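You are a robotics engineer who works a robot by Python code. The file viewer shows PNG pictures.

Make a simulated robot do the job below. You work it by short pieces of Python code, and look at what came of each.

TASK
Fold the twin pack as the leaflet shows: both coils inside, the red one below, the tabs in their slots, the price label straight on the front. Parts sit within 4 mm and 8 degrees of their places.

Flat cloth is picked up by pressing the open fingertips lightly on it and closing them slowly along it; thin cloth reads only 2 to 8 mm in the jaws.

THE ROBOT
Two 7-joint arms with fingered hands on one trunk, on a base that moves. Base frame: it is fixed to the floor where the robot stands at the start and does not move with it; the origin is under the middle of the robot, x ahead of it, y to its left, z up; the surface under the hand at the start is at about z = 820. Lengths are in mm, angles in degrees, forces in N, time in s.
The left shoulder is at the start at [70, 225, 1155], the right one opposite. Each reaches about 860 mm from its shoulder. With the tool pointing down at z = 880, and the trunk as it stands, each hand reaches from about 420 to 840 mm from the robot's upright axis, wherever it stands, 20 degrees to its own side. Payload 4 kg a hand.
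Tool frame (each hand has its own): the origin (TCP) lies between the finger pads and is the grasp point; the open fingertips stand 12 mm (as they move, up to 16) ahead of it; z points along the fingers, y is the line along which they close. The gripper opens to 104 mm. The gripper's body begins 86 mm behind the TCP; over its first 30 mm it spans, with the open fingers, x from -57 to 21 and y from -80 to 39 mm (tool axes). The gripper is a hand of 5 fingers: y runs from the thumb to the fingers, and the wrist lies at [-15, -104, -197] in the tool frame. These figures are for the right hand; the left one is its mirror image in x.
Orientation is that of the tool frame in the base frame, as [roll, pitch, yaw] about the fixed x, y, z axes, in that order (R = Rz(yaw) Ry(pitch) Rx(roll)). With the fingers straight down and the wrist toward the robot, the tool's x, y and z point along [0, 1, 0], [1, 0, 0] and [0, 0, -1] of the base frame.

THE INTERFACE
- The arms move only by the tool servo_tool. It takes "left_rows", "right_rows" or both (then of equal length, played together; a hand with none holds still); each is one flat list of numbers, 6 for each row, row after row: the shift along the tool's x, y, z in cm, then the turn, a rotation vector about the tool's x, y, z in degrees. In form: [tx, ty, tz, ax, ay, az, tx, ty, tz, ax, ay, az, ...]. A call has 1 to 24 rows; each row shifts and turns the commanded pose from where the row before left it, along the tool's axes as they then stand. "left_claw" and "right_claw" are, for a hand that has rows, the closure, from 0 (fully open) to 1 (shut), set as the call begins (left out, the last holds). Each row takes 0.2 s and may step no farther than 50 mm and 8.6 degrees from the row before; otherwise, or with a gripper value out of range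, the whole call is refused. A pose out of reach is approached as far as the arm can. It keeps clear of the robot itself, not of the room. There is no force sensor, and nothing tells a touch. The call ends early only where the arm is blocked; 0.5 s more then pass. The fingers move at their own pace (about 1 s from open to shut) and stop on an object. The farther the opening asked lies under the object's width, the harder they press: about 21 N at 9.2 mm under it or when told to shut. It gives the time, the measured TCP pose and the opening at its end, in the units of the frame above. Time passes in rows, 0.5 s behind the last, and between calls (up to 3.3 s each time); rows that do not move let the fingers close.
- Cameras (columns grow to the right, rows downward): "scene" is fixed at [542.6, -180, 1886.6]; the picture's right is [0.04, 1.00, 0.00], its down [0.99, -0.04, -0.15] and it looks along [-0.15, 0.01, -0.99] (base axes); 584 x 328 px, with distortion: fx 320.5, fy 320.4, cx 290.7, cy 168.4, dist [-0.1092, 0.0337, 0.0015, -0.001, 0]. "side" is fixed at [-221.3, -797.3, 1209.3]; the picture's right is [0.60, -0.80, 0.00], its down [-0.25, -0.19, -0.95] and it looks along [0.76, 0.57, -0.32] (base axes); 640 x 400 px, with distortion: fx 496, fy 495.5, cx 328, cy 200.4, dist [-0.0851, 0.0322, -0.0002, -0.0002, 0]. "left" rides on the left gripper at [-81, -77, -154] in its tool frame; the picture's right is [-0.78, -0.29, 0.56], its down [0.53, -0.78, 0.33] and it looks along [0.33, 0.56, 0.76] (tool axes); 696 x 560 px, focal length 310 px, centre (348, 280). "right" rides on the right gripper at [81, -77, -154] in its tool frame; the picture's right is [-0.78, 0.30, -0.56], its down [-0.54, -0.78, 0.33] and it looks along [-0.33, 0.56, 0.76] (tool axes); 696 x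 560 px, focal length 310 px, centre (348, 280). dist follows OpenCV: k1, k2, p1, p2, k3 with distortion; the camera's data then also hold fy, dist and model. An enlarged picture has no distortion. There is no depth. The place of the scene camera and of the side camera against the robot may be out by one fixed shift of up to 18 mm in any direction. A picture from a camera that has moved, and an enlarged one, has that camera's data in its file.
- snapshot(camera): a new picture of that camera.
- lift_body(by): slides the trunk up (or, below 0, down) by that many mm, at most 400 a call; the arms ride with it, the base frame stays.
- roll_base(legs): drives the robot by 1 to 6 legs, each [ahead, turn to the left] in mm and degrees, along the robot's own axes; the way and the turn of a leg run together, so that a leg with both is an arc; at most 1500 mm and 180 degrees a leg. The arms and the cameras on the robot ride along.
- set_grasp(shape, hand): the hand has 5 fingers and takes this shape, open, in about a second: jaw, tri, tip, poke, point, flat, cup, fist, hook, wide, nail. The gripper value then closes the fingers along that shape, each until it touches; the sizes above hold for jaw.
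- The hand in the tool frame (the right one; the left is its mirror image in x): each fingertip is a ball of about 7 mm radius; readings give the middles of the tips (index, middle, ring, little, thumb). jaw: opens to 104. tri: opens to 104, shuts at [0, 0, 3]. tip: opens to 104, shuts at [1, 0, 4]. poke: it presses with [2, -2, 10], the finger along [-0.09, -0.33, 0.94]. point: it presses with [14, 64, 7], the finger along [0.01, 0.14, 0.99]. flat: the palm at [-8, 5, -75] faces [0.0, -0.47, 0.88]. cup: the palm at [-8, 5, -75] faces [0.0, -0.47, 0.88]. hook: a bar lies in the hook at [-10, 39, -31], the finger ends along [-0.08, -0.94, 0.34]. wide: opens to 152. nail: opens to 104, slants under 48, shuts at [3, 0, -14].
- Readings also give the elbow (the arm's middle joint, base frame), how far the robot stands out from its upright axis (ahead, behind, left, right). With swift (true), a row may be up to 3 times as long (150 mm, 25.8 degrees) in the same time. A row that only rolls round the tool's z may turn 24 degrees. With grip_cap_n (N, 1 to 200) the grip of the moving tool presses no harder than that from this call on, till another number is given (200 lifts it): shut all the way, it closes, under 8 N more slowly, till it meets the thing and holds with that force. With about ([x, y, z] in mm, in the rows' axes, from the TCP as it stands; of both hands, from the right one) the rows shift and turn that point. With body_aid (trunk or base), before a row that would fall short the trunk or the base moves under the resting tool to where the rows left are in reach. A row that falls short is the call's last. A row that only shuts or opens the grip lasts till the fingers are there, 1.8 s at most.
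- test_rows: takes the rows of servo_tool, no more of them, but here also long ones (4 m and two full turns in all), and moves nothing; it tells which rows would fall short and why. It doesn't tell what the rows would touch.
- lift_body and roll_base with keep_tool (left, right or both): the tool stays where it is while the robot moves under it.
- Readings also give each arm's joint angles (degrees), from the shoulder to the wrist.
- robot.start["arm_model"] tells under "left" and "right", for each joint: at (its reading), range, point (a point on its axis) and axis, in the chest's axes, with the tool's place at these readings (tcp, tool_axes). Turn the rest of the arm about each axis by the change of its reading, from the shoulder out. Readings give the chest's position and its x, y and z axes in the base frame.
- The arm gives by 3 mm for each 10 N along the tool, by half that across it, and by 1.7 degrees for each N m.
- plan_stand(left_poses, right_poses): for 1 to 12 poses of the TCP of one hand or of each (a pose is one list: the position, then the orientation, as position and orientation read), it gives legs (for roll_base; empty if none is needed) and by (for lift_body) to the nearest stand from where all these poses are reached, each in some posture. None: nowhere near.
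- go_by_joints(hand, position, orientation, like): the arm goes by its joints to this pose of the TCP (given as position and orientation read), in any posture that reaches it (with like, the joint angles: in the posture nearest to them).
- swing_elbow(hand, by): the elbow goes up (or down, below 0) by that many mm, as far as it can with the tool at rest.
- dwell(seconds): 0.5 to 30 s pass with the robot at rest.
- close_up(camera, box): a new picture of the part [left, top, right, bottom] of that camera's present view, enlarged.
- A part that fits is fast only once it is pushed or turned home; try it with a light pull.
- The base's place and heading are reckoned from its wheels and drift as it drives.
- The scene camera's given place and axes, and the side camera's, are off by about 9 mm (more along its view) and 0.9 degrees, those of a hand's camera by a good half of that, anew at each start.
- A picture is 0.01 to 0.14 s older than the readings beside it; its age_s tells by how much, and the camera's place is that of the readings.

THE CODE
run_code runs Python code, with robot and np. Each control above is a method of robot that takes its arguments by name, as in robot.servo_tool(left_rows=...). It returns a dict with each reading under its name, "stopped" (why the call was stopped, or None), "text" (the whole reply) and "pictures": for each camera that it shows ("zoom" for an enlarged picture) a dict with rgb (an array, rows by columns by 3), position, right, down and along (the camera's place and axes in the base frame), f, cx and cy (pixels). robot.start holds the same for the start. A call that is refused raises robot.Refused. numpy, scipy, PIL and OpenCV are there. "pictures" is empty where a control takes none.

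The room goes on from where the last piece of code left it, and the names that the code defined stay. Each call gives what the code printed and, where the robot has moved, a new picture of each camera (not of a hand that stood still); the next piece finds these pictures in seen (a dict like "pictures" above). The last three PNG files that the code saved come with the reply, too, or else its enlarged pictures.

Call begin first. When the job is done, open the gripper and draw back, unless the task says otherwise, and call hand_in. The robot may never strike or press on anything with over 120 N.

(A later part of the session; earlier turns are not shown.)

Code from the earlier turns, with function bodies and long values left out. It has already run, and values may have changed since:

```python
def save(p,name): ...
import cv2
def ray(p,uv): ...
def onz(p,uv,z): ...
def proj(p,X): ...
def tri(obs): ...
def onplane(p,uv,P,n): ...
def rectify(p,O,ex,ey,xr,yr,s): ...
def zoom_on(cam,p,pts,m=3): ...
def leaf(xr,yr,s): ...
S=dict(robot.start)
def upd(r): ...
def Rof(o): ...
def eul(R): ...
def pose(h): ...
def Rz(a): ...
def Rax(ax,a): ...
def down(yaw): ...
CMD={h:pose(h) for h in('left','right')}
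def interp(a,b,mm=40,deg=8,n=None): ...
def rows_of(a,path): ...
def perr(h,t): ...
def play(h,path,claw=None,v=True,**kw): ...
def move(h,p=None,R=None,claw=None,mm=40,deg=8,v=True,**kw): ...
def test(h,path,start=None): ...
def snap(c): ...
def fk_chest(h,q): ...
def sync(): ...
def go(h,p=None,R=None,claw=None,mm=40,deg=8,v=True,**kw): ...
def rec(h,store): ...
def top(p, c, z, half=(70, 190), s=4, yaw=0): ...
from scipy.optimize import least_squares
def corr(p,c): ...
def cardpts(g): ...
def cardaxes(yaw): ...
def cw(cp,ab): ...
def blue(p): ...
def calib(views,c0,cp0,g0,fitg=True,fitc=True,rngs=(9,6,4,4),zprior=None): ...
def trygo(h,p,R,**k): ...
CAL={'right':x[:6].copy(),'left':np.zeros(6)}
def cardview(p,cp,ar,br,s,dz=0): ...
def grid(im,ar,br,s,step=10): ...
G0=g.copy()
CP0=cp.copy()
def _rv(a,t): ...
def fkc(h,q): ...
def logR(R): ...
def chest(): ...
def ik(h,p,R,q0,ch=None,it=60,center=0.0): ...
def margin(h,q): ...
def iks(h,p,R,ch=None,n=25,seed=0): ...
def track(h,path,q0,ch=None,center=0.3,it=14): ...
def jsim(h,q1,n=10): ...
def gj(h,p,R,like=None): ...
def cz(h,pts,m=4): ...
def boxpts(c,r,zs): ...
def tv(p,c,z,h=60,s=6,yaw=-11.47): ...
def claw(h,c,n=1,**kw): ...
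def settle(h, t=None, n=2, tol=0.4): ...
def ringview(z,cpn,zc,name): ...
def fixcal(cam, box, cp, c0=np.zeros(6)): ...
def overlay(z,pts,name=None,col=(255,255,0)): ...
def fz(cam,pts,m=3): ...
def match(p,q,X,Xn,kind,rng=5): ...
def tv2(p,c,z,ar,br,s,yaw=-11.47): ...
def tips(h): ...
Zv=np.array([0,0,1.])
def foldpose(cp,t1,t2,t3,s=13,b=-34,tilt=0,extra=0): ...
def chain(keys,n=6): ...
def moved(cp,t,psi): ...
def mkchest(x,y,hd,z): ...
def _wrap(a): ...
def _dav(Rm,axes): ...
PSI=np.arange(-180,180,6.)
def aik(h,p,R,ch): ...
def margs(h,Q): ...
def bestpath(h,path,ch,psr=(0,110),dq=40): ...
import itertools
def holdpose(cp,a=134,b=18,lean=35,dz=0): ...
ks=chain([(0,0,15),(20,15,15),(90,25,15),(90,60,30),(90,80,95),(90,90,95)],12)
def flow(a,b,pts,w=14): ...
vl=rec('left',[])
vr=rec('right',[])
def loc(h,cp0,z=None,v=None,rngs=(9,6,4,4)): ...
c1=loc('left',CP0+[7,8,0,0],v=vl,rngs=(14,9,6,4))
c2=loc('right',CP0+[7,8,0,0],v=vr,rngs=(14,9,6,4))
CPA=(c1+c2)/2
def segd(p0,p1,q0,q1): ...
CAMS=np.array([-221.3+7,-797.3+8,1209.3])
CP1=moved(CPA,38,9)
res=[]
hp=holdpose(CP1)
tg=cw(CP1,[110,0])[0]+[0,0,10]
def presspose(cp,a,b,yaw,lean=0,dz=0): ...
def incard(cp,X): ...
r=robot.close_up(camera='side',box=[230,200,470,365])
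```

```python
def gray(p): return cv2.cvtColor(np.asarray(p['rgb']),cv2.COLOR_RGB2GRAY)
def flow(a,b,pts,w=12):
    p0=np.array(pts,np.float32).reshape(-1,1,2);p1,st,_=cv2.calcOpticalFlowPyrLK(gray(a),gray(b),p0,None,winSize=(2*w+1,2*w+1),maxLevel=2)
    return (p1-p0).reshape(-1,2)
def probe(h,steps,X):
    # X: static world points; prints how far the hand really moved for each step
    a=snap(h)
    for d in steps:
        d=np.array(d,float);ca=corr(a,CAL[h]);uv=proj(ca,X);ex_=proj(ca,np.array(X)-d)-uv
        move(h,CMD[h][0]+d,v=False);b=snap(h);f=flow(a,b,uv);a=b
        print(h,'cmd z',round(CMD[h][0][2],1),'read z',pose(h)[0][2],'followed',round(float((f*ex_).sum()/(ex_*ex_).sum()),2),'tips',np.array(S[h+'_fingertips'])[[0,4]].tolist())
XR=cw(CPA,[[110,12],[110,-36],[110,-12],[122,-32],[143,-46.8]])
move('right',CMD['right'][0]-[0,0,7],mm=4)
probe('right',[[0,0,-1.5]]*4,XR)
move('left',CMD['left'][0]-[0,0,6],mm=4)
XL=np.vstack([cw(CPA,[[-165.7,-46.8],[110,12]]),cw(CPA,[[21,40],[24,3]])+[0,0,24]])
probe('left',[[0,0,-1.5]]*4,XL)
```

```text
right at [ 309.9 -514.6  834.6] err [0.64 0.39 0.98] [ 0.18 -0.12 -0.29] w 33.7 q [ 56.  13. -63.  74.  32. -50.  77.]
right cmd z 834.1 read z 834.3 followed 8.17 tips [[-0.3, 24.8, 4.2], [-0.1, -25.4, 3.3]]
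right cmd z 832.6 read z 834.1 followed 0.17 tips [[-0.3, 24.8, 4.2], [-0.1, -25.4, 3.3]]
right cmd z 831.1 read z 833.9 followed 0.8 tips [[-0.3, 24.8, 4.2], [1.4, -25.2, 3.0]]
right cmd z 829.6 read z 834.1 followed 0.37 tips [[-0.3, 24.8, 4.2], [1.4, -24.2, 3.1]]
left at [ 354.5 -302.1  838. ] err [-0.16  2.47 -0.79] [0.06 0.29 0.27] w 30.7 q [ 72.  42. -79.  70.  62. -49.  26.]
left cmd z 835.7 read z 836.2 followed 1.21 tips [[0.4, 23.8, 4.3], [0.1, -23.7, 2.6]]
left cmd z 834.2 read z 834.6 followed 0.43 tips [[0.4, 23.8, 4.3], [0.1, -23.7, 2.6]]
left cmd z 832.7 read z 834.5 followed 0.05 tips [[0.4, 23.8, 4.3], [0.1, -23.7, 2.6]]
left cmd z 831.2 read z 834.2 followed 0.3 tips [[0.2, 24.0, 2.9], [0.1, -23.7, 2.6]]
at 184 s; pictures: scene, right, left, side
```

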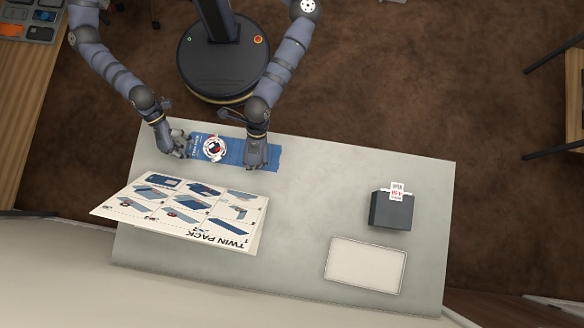

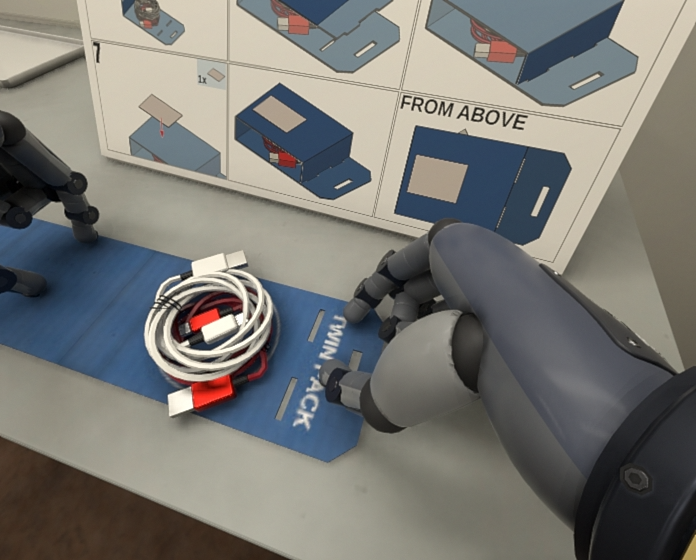

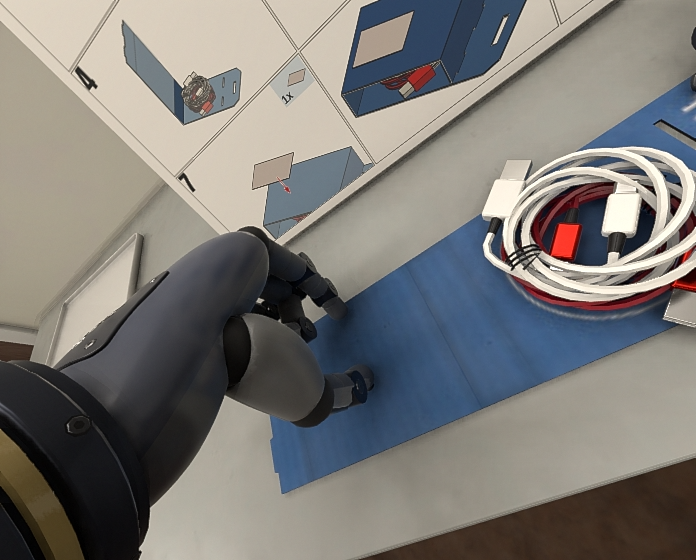

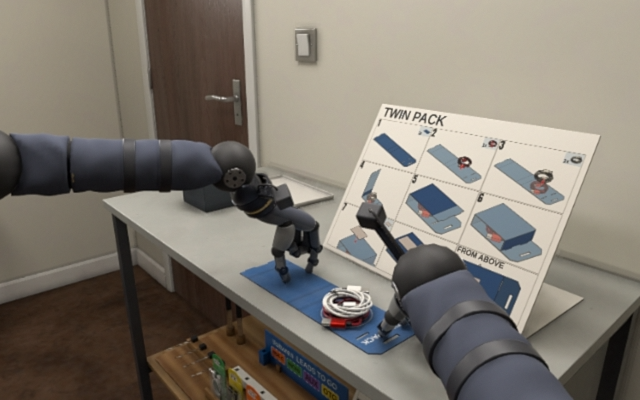

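```python
move('right',CMD['right'][0]+[0,0,3.0]);move('left',CMD['left'][0]+[0,0,1.5])
for h,v in(('left',vl),('right',vr),('left',snap('left')),('right',snap('right'))):
    x,s=calib([v],CAL[h],CPA,G0,fitg=False,fitc=False,rngs=(7,5,4));print(h,x[6:10],np.sqrt(np.diag(np.linalg.inv(s.jac.T@s.jac)))[6:10])
r=robot.close_up(camera='side',box=[255,240,335,290]); save(r['pictures']['zoom'],'a.png')
r=robot.close_up(camera='side',box=[350,300,430,350]); save(r['pictures']['zoom'],'b.png')
r=robot.close_up(camera='right',box=[290,280,430,420]); save(r['pictures']['zoom'],'c.png')
```

```text
right at [ 310.  -515.1  833.1] err [ 0.54  0.89 -0.52] [-0.1   0.02 -0.43] w 33.3 q [ 55.  13. -63.  74.  32. -50.  77.]
left at [ 354.5 -301.9  834.4] err [-0.16  2.27 -1.69] [0.18 0.37 0.26] w 33.4 q [ 71.  42. -79.  70.  62. -49.  26.]
n [59] rms px 0.15168646594678334
left [ 322.88 -379.23  819.97  -11.8 ] [0.73 0.91 0.55 0.13]
n [54] rms px 0.10224365034683391
right [ 322.12 -380.49  820.95  -11.35] [0.61 0.58 0.62 0.11]
n [36] rms px 0.3296492300614877
left [ 323.74 -380.88  820.58  -11.8 ] [0.5  0.53 0.48 0.12]
n [35] rms px 0.3086903960821828
right [ 321.34 -379.52  821.59  -11.47] [0.58 0.53 0.52 0.11]
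at 185 s; pictures: scene, side, a.png, b.png, c.png
```

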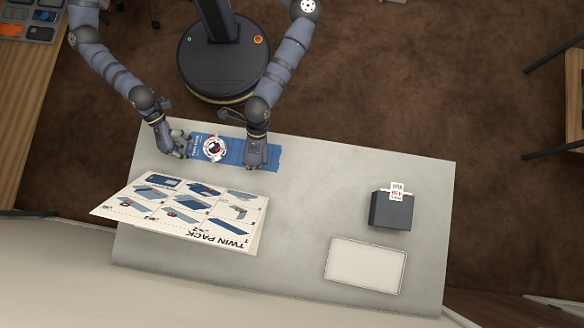

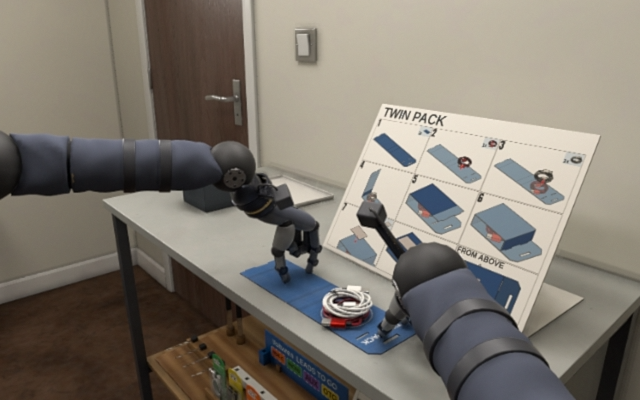

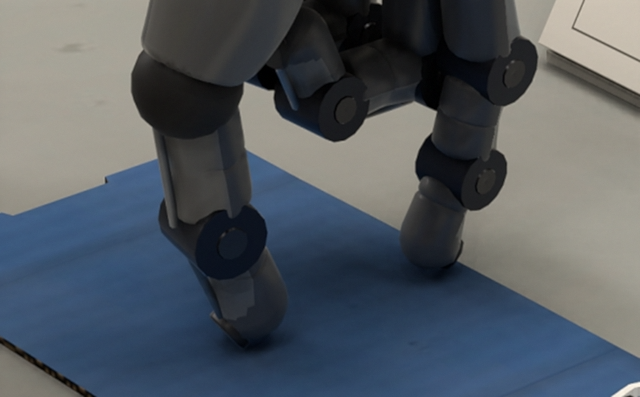

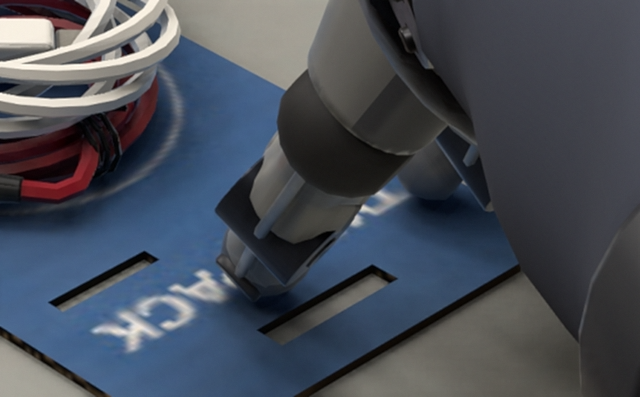

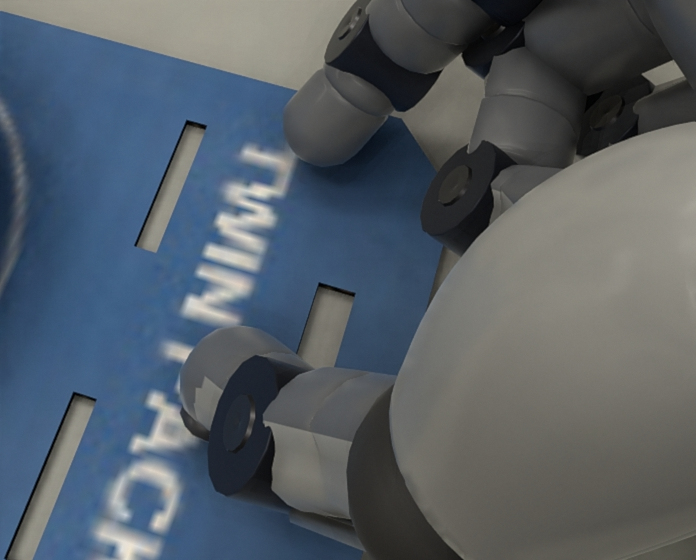

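```python
def play2(pl,pr,v=True,**kw):
    for i in range(0,len(pl),24):
        a=dict(left_rows=rows_of(CMD['left'],pl[i:i+24]),right_rows=rows_of(CMD['right'],pr[i:i+24]))
        r=upd(robot.servo_tool(**a,**kw));CMD['left']=pl[i:i+24][-1];CMD['right']=pr[i:i+24][-1]
        if r.get('stopped'):print(r['text']);sync();raise RuntimeError('stopped')
    if v:
        for h in('left','right'):print(h,pose(h)[0],*perr(h,CMD[h]))
def carry(ps,c0,c1):
    Q=Rz(c1[3]-c0[3]);return Q@(ps[0]-c0[:3])+c1[:3],Q@ps[1]
def slide(c0,c1,n):
    L,R_=CMD['left'],CMD['right'];cs=[c0+(c1-c0)*i/n for i in range(1,n+1)]
    play2([carry(L,c0,c) for c in cs],[carry(R_,c0,c) for c in cs])
CPA[2]=821.0
CPT=moved(CPA,42,8);c=CPA+(CPT-CPA)*0.2
slide(CPA,c,6)
print(c);print(loc('right',c,rngs=(14,9,6,4)));print(loc('left',c,rngs=(14,9,6,4)))
```

```text
left [ 342.  -299.2  833.4] [ 0.39  2.3  -0.69] [-0.15 -0.28  0.46]
right [ 305.9 -513.7  833. ] [-1.3   1.08 -0.42] [-0.39  0.07 -0.33]
[ 312.95 -378.04  821.     -9.93]
n [38] rms px 0.3396036298862104
[ 318.6  -378.13  821.02  -11.33]
n [27] rms px 0.2847740391210402
[ 321.05 -370.16  820.98  -11.93]
at 186 s; pictures: scene, right, left, side
```

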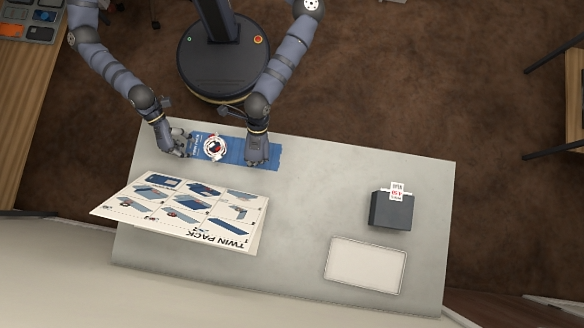

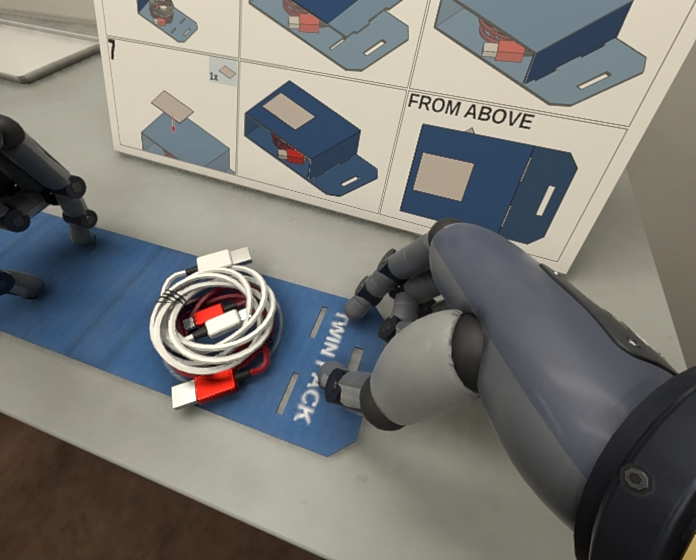

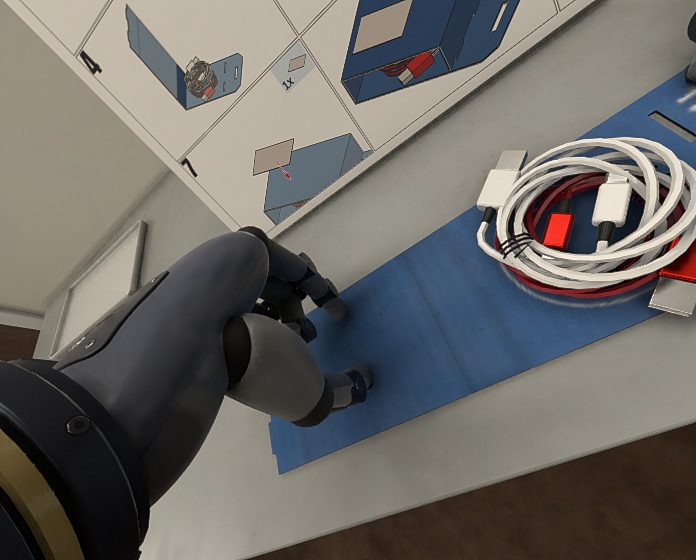

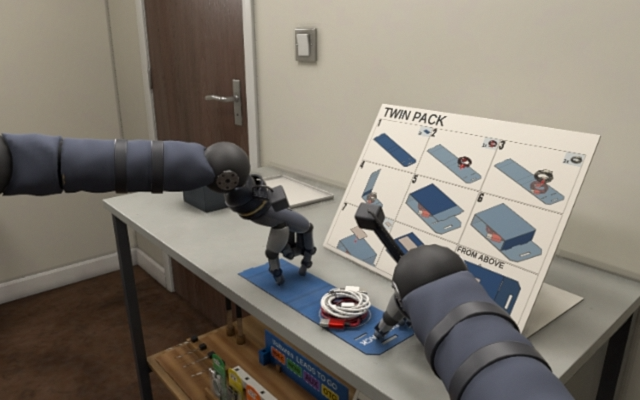

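```python
play2([(CMD['left'][0]+[0,0,k],CMD['left'][1]) for k in(4,10,25,45,70)],[(CMD['right'][0]+[0,0,k],CMD['right'][1]) for k in(4,10,25,45,60)])
go('left',CMD['left'][0]+[-90,15,0])
upd(robot.set_grasp(shape='flat',hand='left'));print(S['left_fingertips'])
c1=loc('left',CPA+[-3,1,0,0],rngs=(12,8,5,4));c2=loc('right',CPA+[-3,1,0,0],rngs=(12,8,5,4));print(c1,c2)
r=robot.close_up(camera='side',box=[150,130,400,320]); save(r['pictures']['zoom'],'a.png')
```

```text
left [ 342.3 -299.3  902.4] [0.09 2.4  0.31] [-0.15 -0.28  0.46]
right [ 303.5 -512.2  891.8] [ 1.1  -0.42  0.78] [-0.17  0.2  -0.12]
left at [ 251.5 -283.2  901.9] err [0.89 1.3  0.81] [-0.1   0.02  0.37] w 33.8 q [ 73.  60. -76. 102.  58. -60.  40.]
[[-11.1, 93.1, -21.7], [10.1, 103.8, -16.8], [34.0, 91.6, -18.0], [56.7, 68.2, -28.8], [-44.2, 54.5, -46.1]]
n [57] rms px 0.1495209808514708
n [53] rms px 0.41283341308172644
[ 319.98 -378.07  820.97  -11.5 ] [ 318.45 -378.42  821.02  -11.3 ]
at 191 s; pictures: scene, right, left, side, a.png
```

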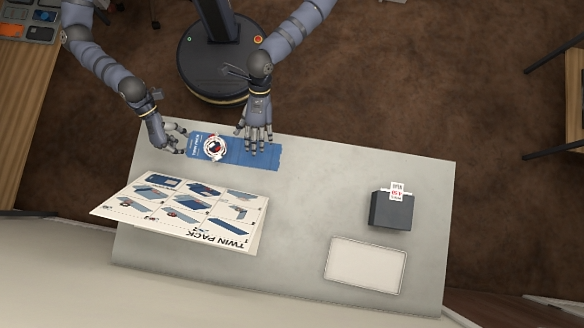

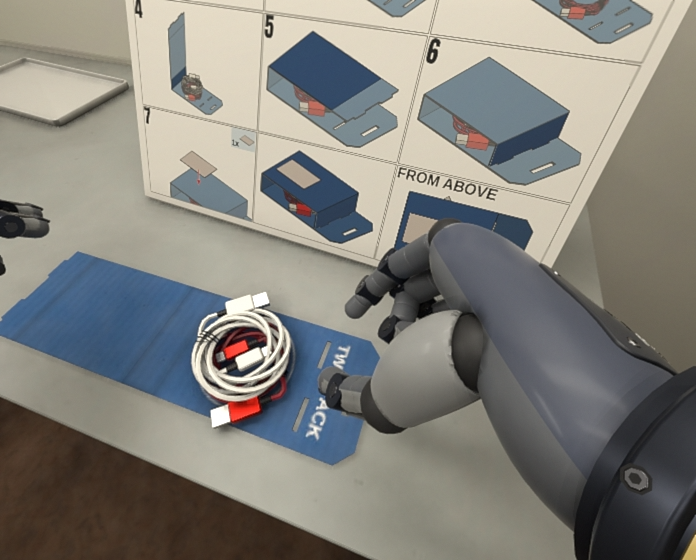

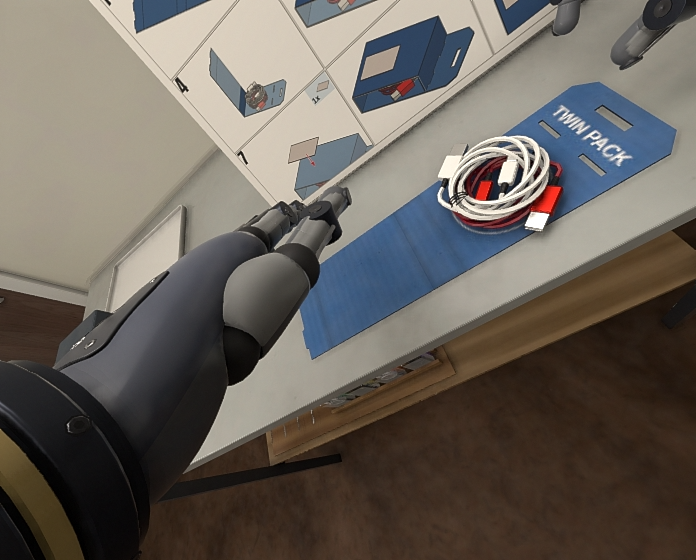

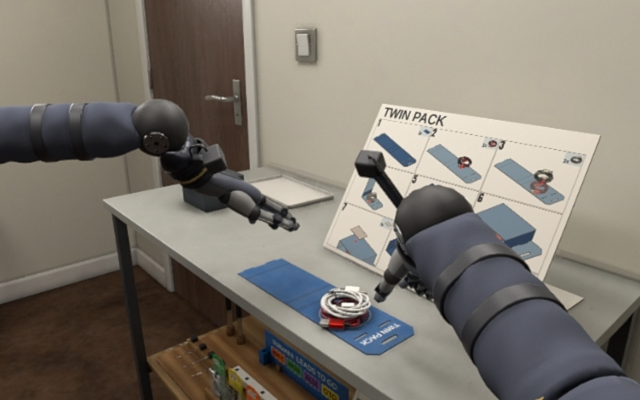

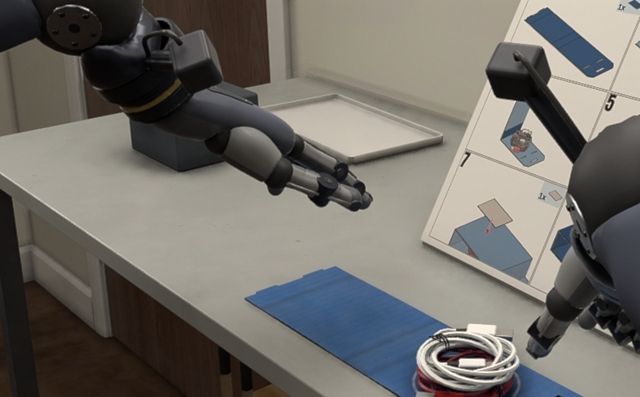

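```python
CPB=(c1+c2)/2
def flatpose(cp,a,b,dz,roll=-2.5):
    A,B=cardaxes(cp[3]);R=down(cp[3])@Rax([0,1,0],roll)
    return np.array(cp[:3])+a*A+b*B+(7+dz)*Zv-R@np.array([10.1,103.8,-16.8]),R
ps=flatpose(CPB,-60,25,0);print(incard(CPB,np.array(S['left_fingertips'])@ps[1].T+ps[0]))
go('left',*flatpose(CPB,-60,25,40),mm=20)
go('left',*flatpose(CPB,-60,25,5),mm=8)
print(incard(CPB,tips('left')))
XL=np.vstack([cw(CPB,[[110,12],[110,-36],[110,-12]]),cw(CPB,[[24,3]])+[0,0,24]])
snap('left');claw('left',0)
probe('left',[[0,0,-1.5]]*4,XL)
r=robot.close_up(camera='side',box=[230,220,360,310]); save(r['pictures']['zoom'],'a.png')
```

```text
[[ -39.03   14.3    12.82]
 [ -60.     25.      7.  ]
 [ -83.93   12.8     7.16]
 [-107.08  -10.6    16.96]
 [  -7.03  -24.3    38.64]]
left at [ 251.9 -316.6  851. ] err [-0.21  2.14  0.65] [-0.  -0.   0.3] w 0.0 q [ 67.  56. -77. 100.  54. -56.  43.]
left at [ 251.1 -315.6  815. ] err [0.59 1.14 1.65] [-0.  -0.   0.3] w 0.0 q [ 64.  55. -78.  97.  51. -52.  44.]
[[ -36.75   16.59   19.5 ]
 [ -57.74   26.9    13.18]
 [ -81.66   18.52   16.64]
 [-104.58   -3.26   27.75]
 [ -10.25  -23.25   42.79]]
left cmd z 815.1 read z 814.9 followed 1.52 tips [[-11.8, 95.8, -25.0], [-39.5, 56.1, -47.1]]
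left cmd z 813.6 read z 812.4 followed 0.81 tips [[-11.8, 95.8, -25.0], [-39.5, 56.1, -47.1]]
left cmd z 812.1 read z 811.2 followed 0.79 tips [[-11.8, 95.8, -25.0], [-39.5, 56.1, -47.1]]
left cmd z 810.6 read z 809.2 followed 1.47 tips [[-11.8, 95.8, -25.0], [-39.5, 56.1, -47.1]]
at 196 s; pictures: scene, left, side, a.png
```

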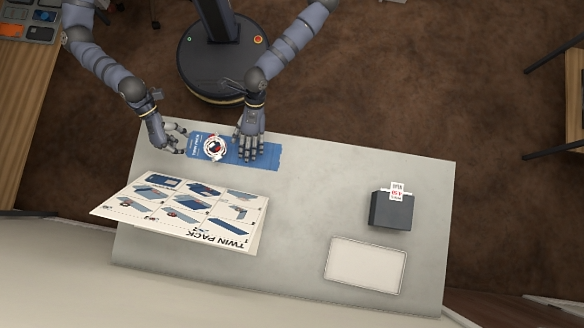

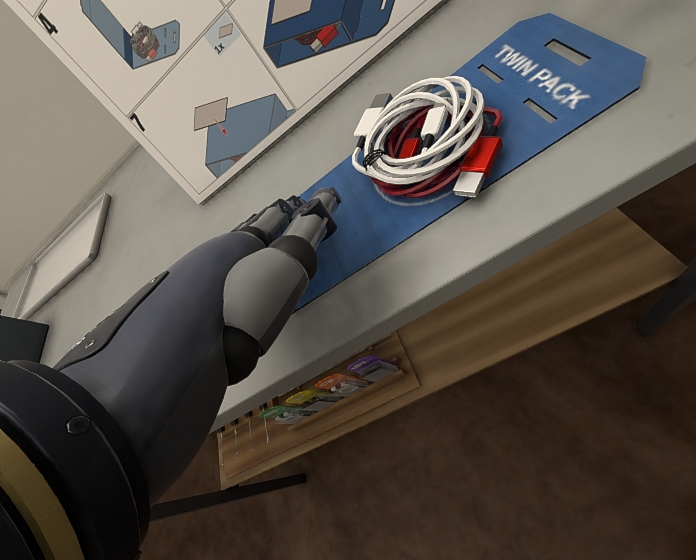

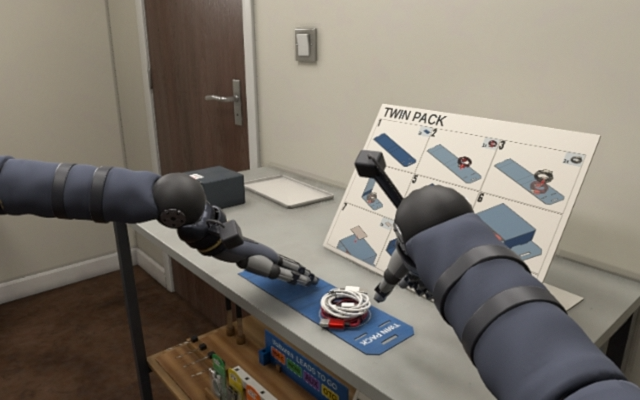

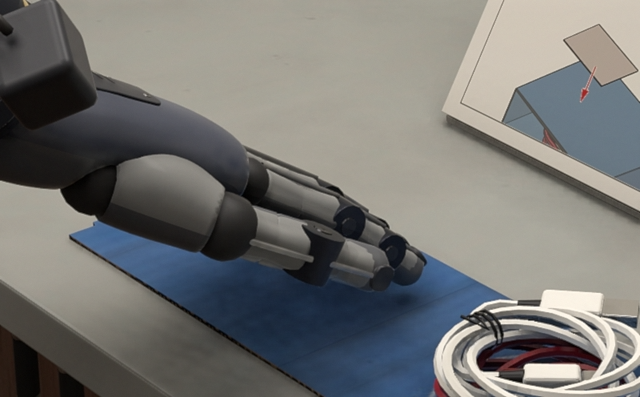

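```python
print(incard(CPB,tips('left')))
probe('left',[[0,0,-1.2]]*2,XL);print(S['left_fingertips'])
CPT=moved(CPA,42,8)
def slideL(c0,c1,n):
    L=CMD['left'];play('left',[carry(L,c0,c0+(c1-c0)*i/n) for i in range(1,n+1)])
c=CPB+(CPT-CPB)*0.22
slideL(CPB,c,6)
print(c);c2=loc('right',(c+CPB)/2,rngs=(16,10,6,4));print(c2)
```

```text
[[ -36.48   17.77   13.7 ]
 [ -57.47   28.07    7.38]
 [ -81.38   19.7    10.84]
 [-104.3    -2.08   21.95]
 [  -9.97  -22.07   36.99]]
left cmd z 809.4 read z 810.0 followed 0.59 tips [[-11.8, 95.8, -25.0], [-39.5, 56.1, -47.1]]
left cmd z 808.2 read z 807.3 followed 1.08 tips [[-11.8, 95.8, -25.0], [-39.5, 56.1, -47.1]]
[[-11.8, 95.8, -25.0], [9.3, 107.5, -19.9], [33.2, 97.5, -24.1], [55.5, 75.6, -36.2], [-39.5, 56.1, -47.1]]
left at [ 240.4 -315.1  807.8] err [-0.52  0.26  0.45] [0.12 0.08 0.23] w 0.0 q [ 64.  56. -79. 100.  48. -52.  49.]
[ 309.3  -376.55  820.99   -9.67]
n [45] rms px 0.4259552008527169
[ 311.81 -377.31  821.01   -8.81]
at 198 s; pictures: scene, left, side
```

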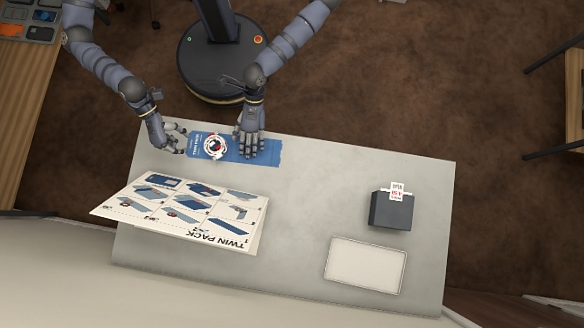

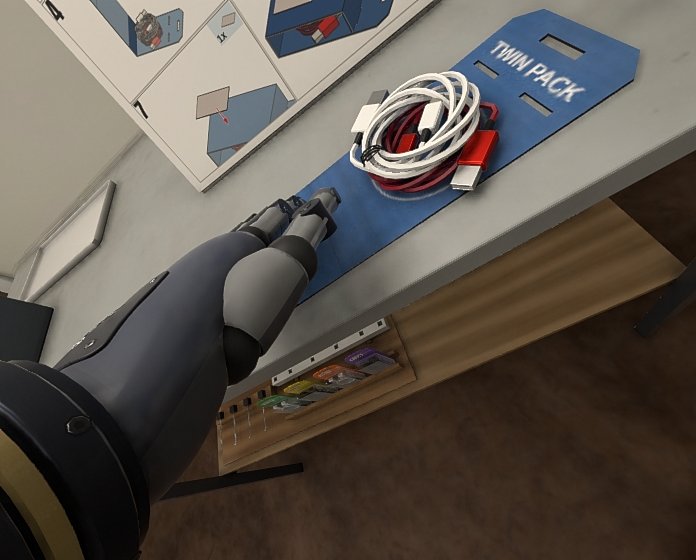

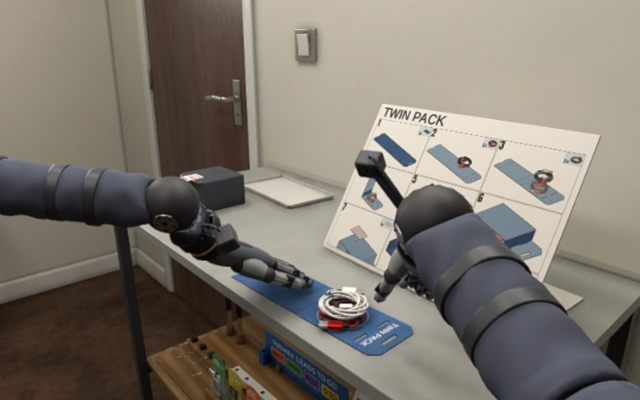

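```python
def edged(cp,ab):
    # distance of card points inside the table's edge
    return incard(CPA,cw(cp,ab))[:,1]+87
move('left',CMD['left'][0]-[0,0,1.5],v=False)
cur=c2.copy()
for fr in(0.4,0.6):
    c=cur+(CPT-cur)*fr;slideL(cur,c,10)
    cur=loc('right',c+[1,0,0,0.8],rngs=(16,10,6,4));print(c,cur,edged(cur,[[-152,-46.8],[0,-46.8],[53,0],[110,-46.8]]))
```

```text
left at [ 222.8 -315.3  806.9] err [-0.23  0.48 -0.15] [0.09 0.69 0.31] w 0.0 q [ 62.  58. -79. 105.  44. -54.  55.]
n [42] rms px 0.24030455749157512
[ 296.75 -374.6   821.01   -6.7 ] [ 298.8  -376.4   821.02   -4.39] [-2.41 16.5  69.53 30.19]
left at [ 208.3 -313.4  807.8] err [-1.06  1.41 -1.07] [0.19 0.68 0.42] w 0.0 q [ 60.  60. -78. 108.  42. -55.  57.]
n [40] rms px 0.08417250454018599
[ 284.02 -372.88  821.01   -3.88] [ 288.45 -374.48  821.02   -0.93] [-21.56   6.41  62.16  26.65]
at 204 s; pictures: scene, left, side
```

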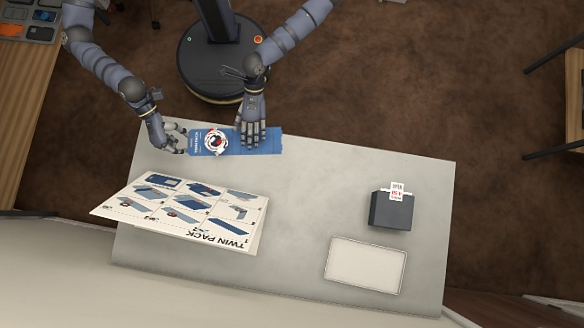

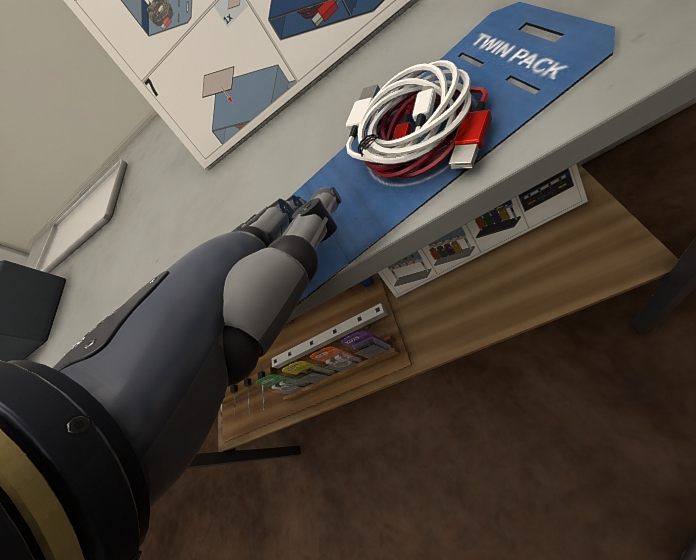

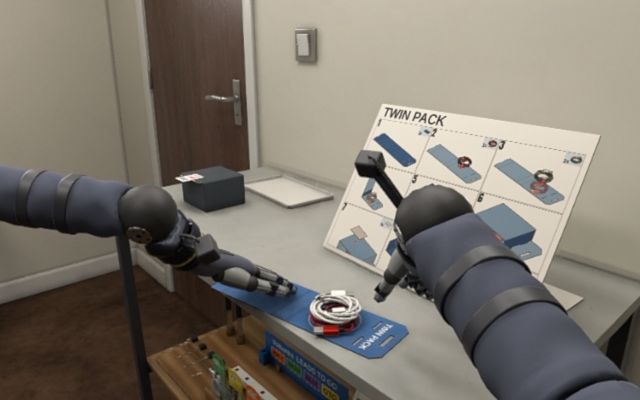

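```python
def flatposeR(cp,a,b,dz,yaw=40):
    A,B=cardaxes(cp[3]);R=down(cp[3]+yaw)
    return np.array(cp[:3])+a*A+b*B+(7+dz)*Zv-R@np.array([-9.3,107.5,-19.9]),R
ps=flatposeR(cur,130,28,70);print(ps[0])
go('right',CMD['right'][0]+[-40,-40,20],mm=20)
go('right',ps[0]+[0,0,20],ps[1],mm=20,deg=6)
upd(robot.set_grasp(shape='flat',hand='right'));claw('right',0,n=2);print(S['right_fingertips'])
go('right',*flatposeR(cur,130,28,25),mm=15)
print(incard(cur,tips('right')))
```

```text
[ 225.   -565.45  878.12]
right at [ 263.8 -552.6  911.5] err [ 0.8  -0.02  1.08] [-0.27  0.21 -0.02] w 34.3 q [ 57.  23. -59.  94.  38. -62.  78.]
right at [ 225.9 -566.2  896.2] err [-0.9   0.75  1.92] [-0.08 -0.06 -0.33] w 34.3 q [ 71.  24. -72.  91.  60. -65.  21.]
[[11.0, 95.6, -25.0], [-10.6, 100.9, -12.1], [-33.3, 97.1, -23.7], [-54.6, 76.0, -36.3], [42.1, 56.5, -47.0]]
right at [ 223.7 -566.1  830.6] err [1.3  0.65 2.52] [-0.01 -0.14 -0.53] w 96.0 q [ 66.  24. -75.  88.  56. -58.  20.]
[[122.16   3.95  34.43]
 [135.07  22.99  23.58]
 [154.86  33.88  33.05]
 [184.76  31.72  45.65]
 [123.88 -44.92  57.75]]
at 211 s; pictures: scene, right, side
```

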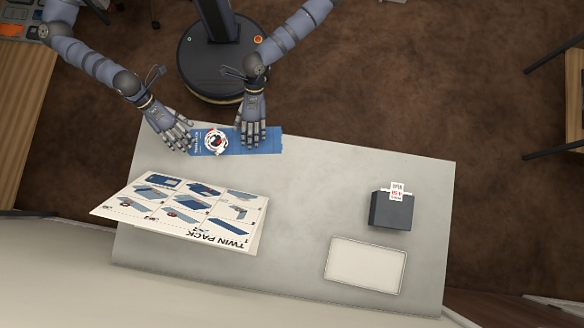

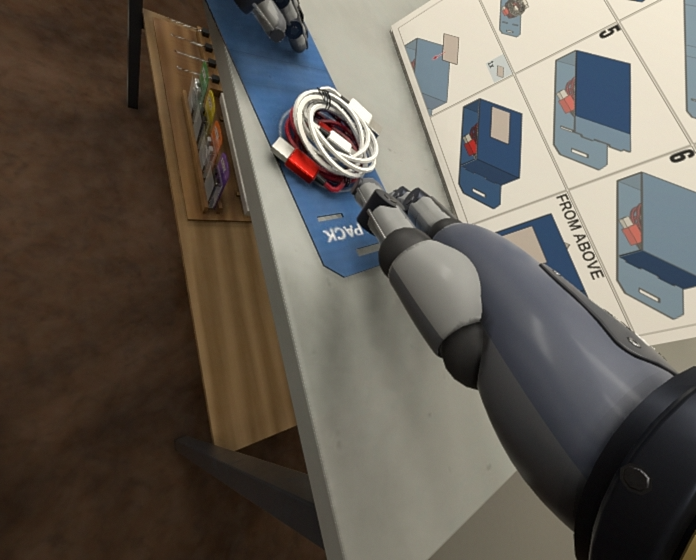

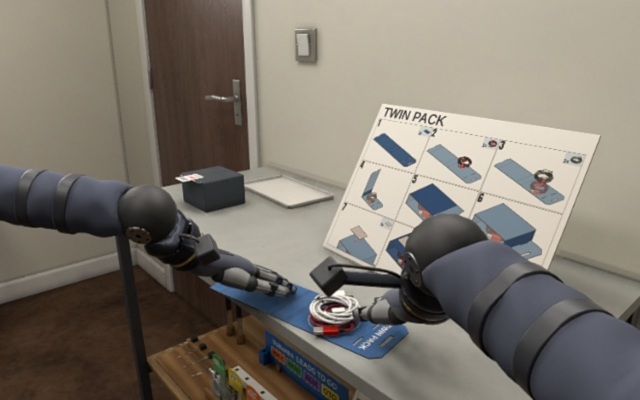

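```python
move('right',CMD['right'][0]+[0,4,-12],mm=6);print(incard(cur,tips('right'))[1])
move('right',CMD['right'][0]+[0,0,-(incard(cur,tips('right'))[1,2]-7)-3],mm=2);print(incard(cur,tips('right'))[:3],S['right_fingertips'])
def target(o_top,o_slot,ref):
    f=lambda x:np.r_[edged(np.r_[x[:2],821,x[2]],[[-152,-46.8],[110,-46.8]])-[o_top,o_slot],(x[:2]-ref[:2])@cardaxes(CPA[3])[0]]
    x=least_squares(f,ref[[0,1,3]]).x;return np.r_[x[:2],821,x[2]]
CPT=target(-32,5,cur);print(CPT)
c=cur+(CPT-cur)*0.5;slide(cur,c,8)
cur=loc('right',c,rngs=(14,9,6,4));print(c,cur,loc('left',c,rngs=(14,9,6,4)),edged(cur,[[-152,-46.8],[0,-46.8],[53,0],[110,-46.8]]))
```

```text
right at [ 224.7 -562.5  821.4] err [ 0.3   1.05 -0.28] [-0.08 -0.06 -0.53] w 96.0 q [ 64.  23. -76.  86.  54. -57.  20.]
[130.58  24.34  16.16]
right at [ 225.4 -562.   808.9] err [-0.4   0.55  0.07] [-0.08 -0.06 -0.53] w 96.0 q [ 63.  22. -76.  86.  54. -56.  20.]
[[118.07   5.55  12.89]
 [128.08  27.67   7.26]
 [150.76  35.48  11.52]] [[11.0, 95.6, -25.0], [-11.0, 105.9, -19.4], [-33.3, 97.1, -23.7], [-54.6, 76.0, -36.3], [41.5, 57.3, -48.2]]
Traceback (most recent call last):
  File "code58", line 7, in <module>
    CPT=target(-32,5,cur);print(CPT)
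  File "code58", line 6, in target
    x=least_squares(f,ref[[0,1,3]]).x;return np.r_[x[:2],821,x[2]]
      ~~~~~~~~~~~~~^^^^^^^^^^^^^^^^
  File "code58", line 5, in <lambda>
    f=lambda x:np.r_[edged(np.r_[x[:2],821,x[2]],[[-152,-46.8],[110,-46.8]])-[o_top,o_slot],(x[:2]-ref[:2])@cardaxes(CPA[3])[0]]
                                                                                            ~~~~~~~~~~~~~~~^~~~~~~~~~~~~~~~~~~~
ValueError: matmul: Input operand 1 has a mismatch in its core dimension 0, with gufunc signature (n?,k),(k,m?)->(n?,m?) (size 3 is different from 2)
at 215 s; pictures: scene, right, side
```

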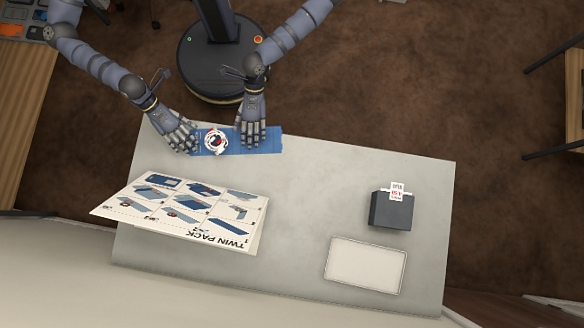

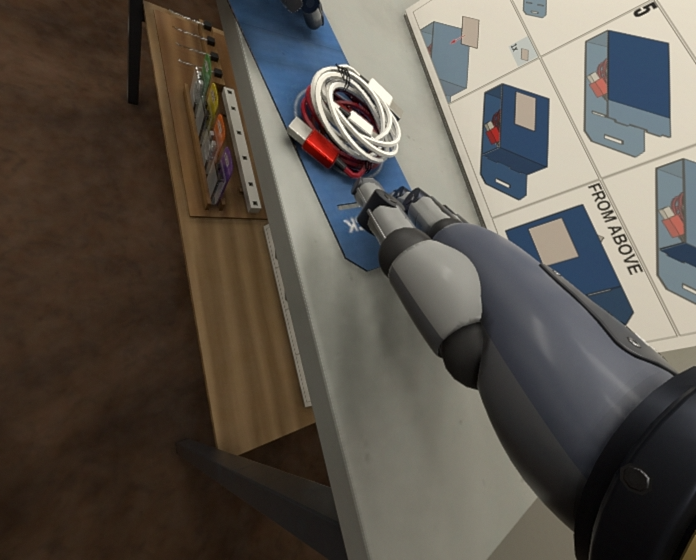

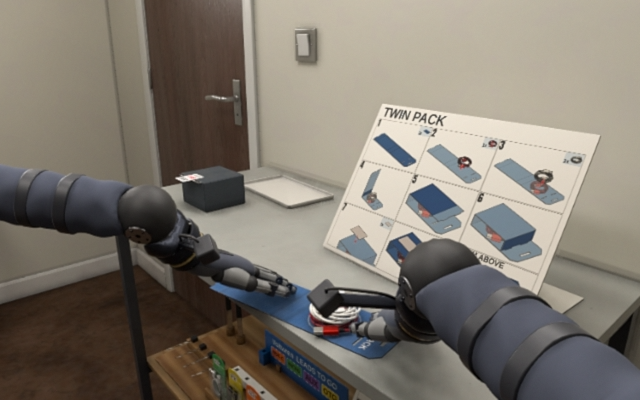

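```python
def target(o_top,o_slot,ref):
    f=lambda x:np.r_[edged(np.r_[x[:2],821,x[2]],[[-152,-46.8],[110,-46.8]])-[o_top,o_slot],(x[:2]-ref[:2])@cardaxes(CPA[3])[0][:2]]
    x=least_squares(f,ref[[0,1,3]]).x;return np.r_[x[:2],821,x[2]]
CPT=target(-32,5,cur);print(CPT)
move('right',CMD['right'][0]+[0,0,-1.5],v=False)
c=cur+(CPT-cur)*0.5;slide(cur,c,8)
cur=loc('right',c,rngs=(14,9,6,4));print(c,cur,loc('left',c,rngs=(14,9,6,4)),edged(cur,[[-152,-46.8],[0,-46.8],[53,0],[110,-46.8]]))
```

```text
[ 272.17 -371.16  821.     -3.42]
left [ 201.9 -309.4  806.3] [-1.42  0.82  0.42] [0.07 0.49 0.59]
right [ 213.2 -558.9  806.2] [-0.37  0.53  1.26] [-0.28  0.04 -0.07]
n [20] rms px 0.23757902183377505
n [18] rms px 0.22775812287822383
[ 280.31 -372.82  821.01   -2.17] [ 280.07 -374.27  820.99   -1.35] [ 282.57 -372.63  821.02   -1.58] [-28.79  -1.9   53.54  17.56]
at 217 s; pictures: scene, right, left, side
```

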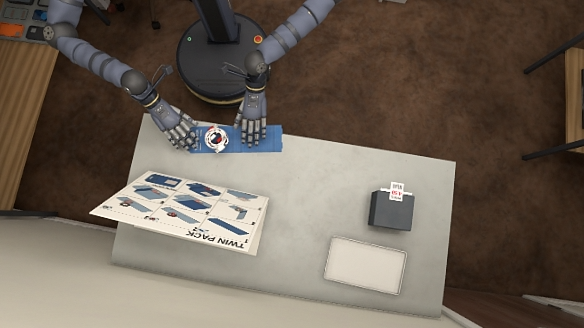

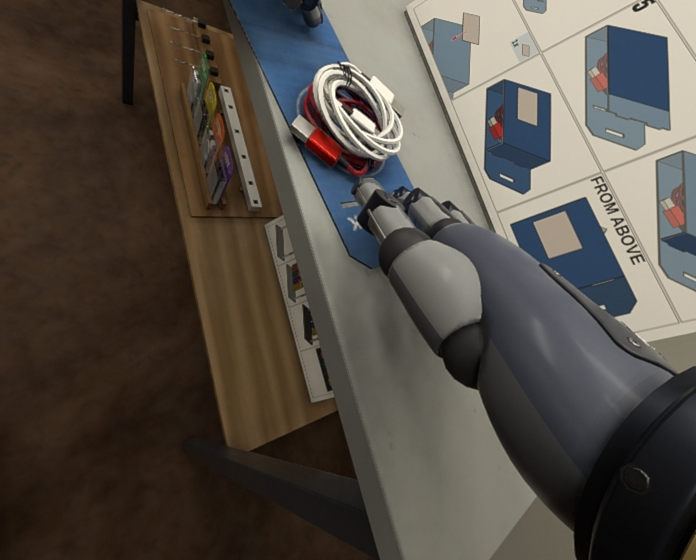

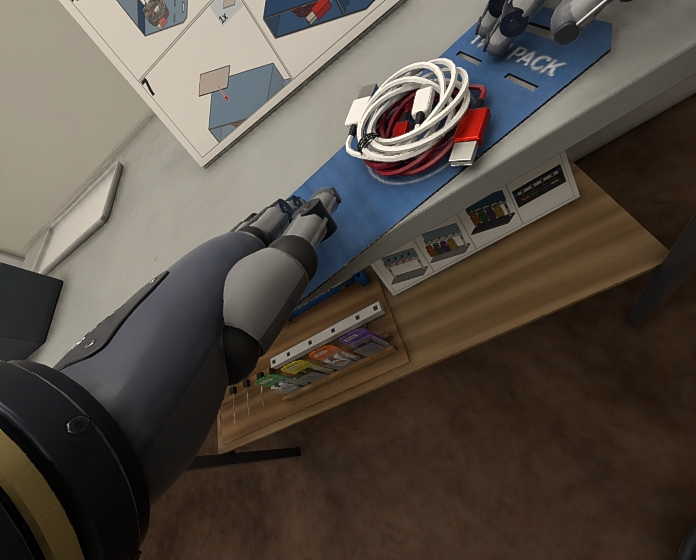

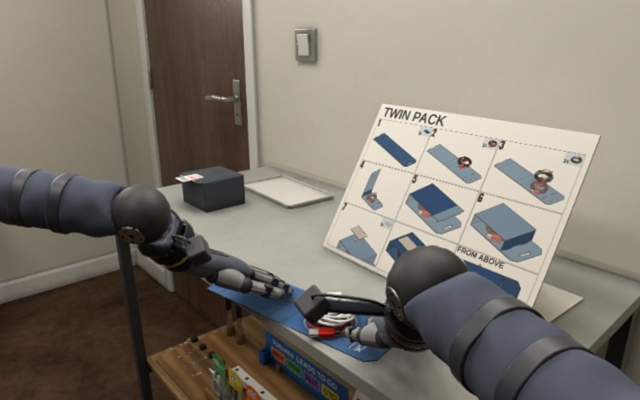

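```python
cur=np.array([281.3,-373.4,821,-1.45]);CPT=target(-32,4,cur)
slide(cur,CPT,10)
play2([(CMD['left'][0]+[0,0,k],CMD['left'][1]) for k in(3,7,15,35,60,90)],[(CMD['right'][0]+[0,0,k],CMD['right'][1]) for k in(3,7,15,35,60,90)])
for h in('left','right'):
    upd(robot.set_grasp(shape='tip',hand=h));claw(h,0.68,n=4)
go('right',*presspose(CPT,134,15,0,35,70),mm=20,deg=6)
go('left',*presspose(CPT,-120,-30,-10,0,80),mm=20,deg=6)
ANYBG=True
c2=loc('right',CPT,rngs=(14,9,6,4));c1=loc('left',CPT,rngs=(14,9,6,4));print(c1,c2)
cur=(c1+c2)/2;print(edged(cur,[[-152,-46.8],[0,-46.8],[53,0],[110,-46.8]]))
z=cz('right',boxpts(cw(cur,[53,0])[0],58,[820,850]));ringview(z,c2,841,'a.png')
```

```text
left [ 193.2 -303.2  805.6] [ 0.06 -0.35  1.12] [0.21 0.57 0.5 ]
right [ 195.8 -553.6  807.9] [ 0.27 -0.03 -0.44] [-0.2   0.1  -0.36]
left [ 194.2 -304.   897.5] [-0.94  0.45 -0.78] [0.14 0.18 0.41]
right [ 196.6 -556.   896.7] [-0.53  2.37  0.76] [-0.05 -0.28 -0.36]
right at [ 277.7 -508.5  900.3] err [0.19 0.4  0.57] [-0.12 -0.24 -0.01] w 34.2 q [ 59.  16. -60.  85.  41. -58.  70.]
left at [ 249.6 -250.6  911.3] err [-0.37  0.85  0.2 ] [-0.27 -0.24  0.16] w 32.5 q [ 73.  64. -74. 100.  66. -59.  29.]
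n [53] rms px 0.17908375465889714
n [40] rms px 0.21791348008709194
[ 268.91 -369.73  820.99   -2.82] [ 269.6  -370.92  821.02   -2.6 ]
[-36.79 -13.47  40.9    3.4 ]
at 231 s; pictures: scene, right, left, side, a.png
```

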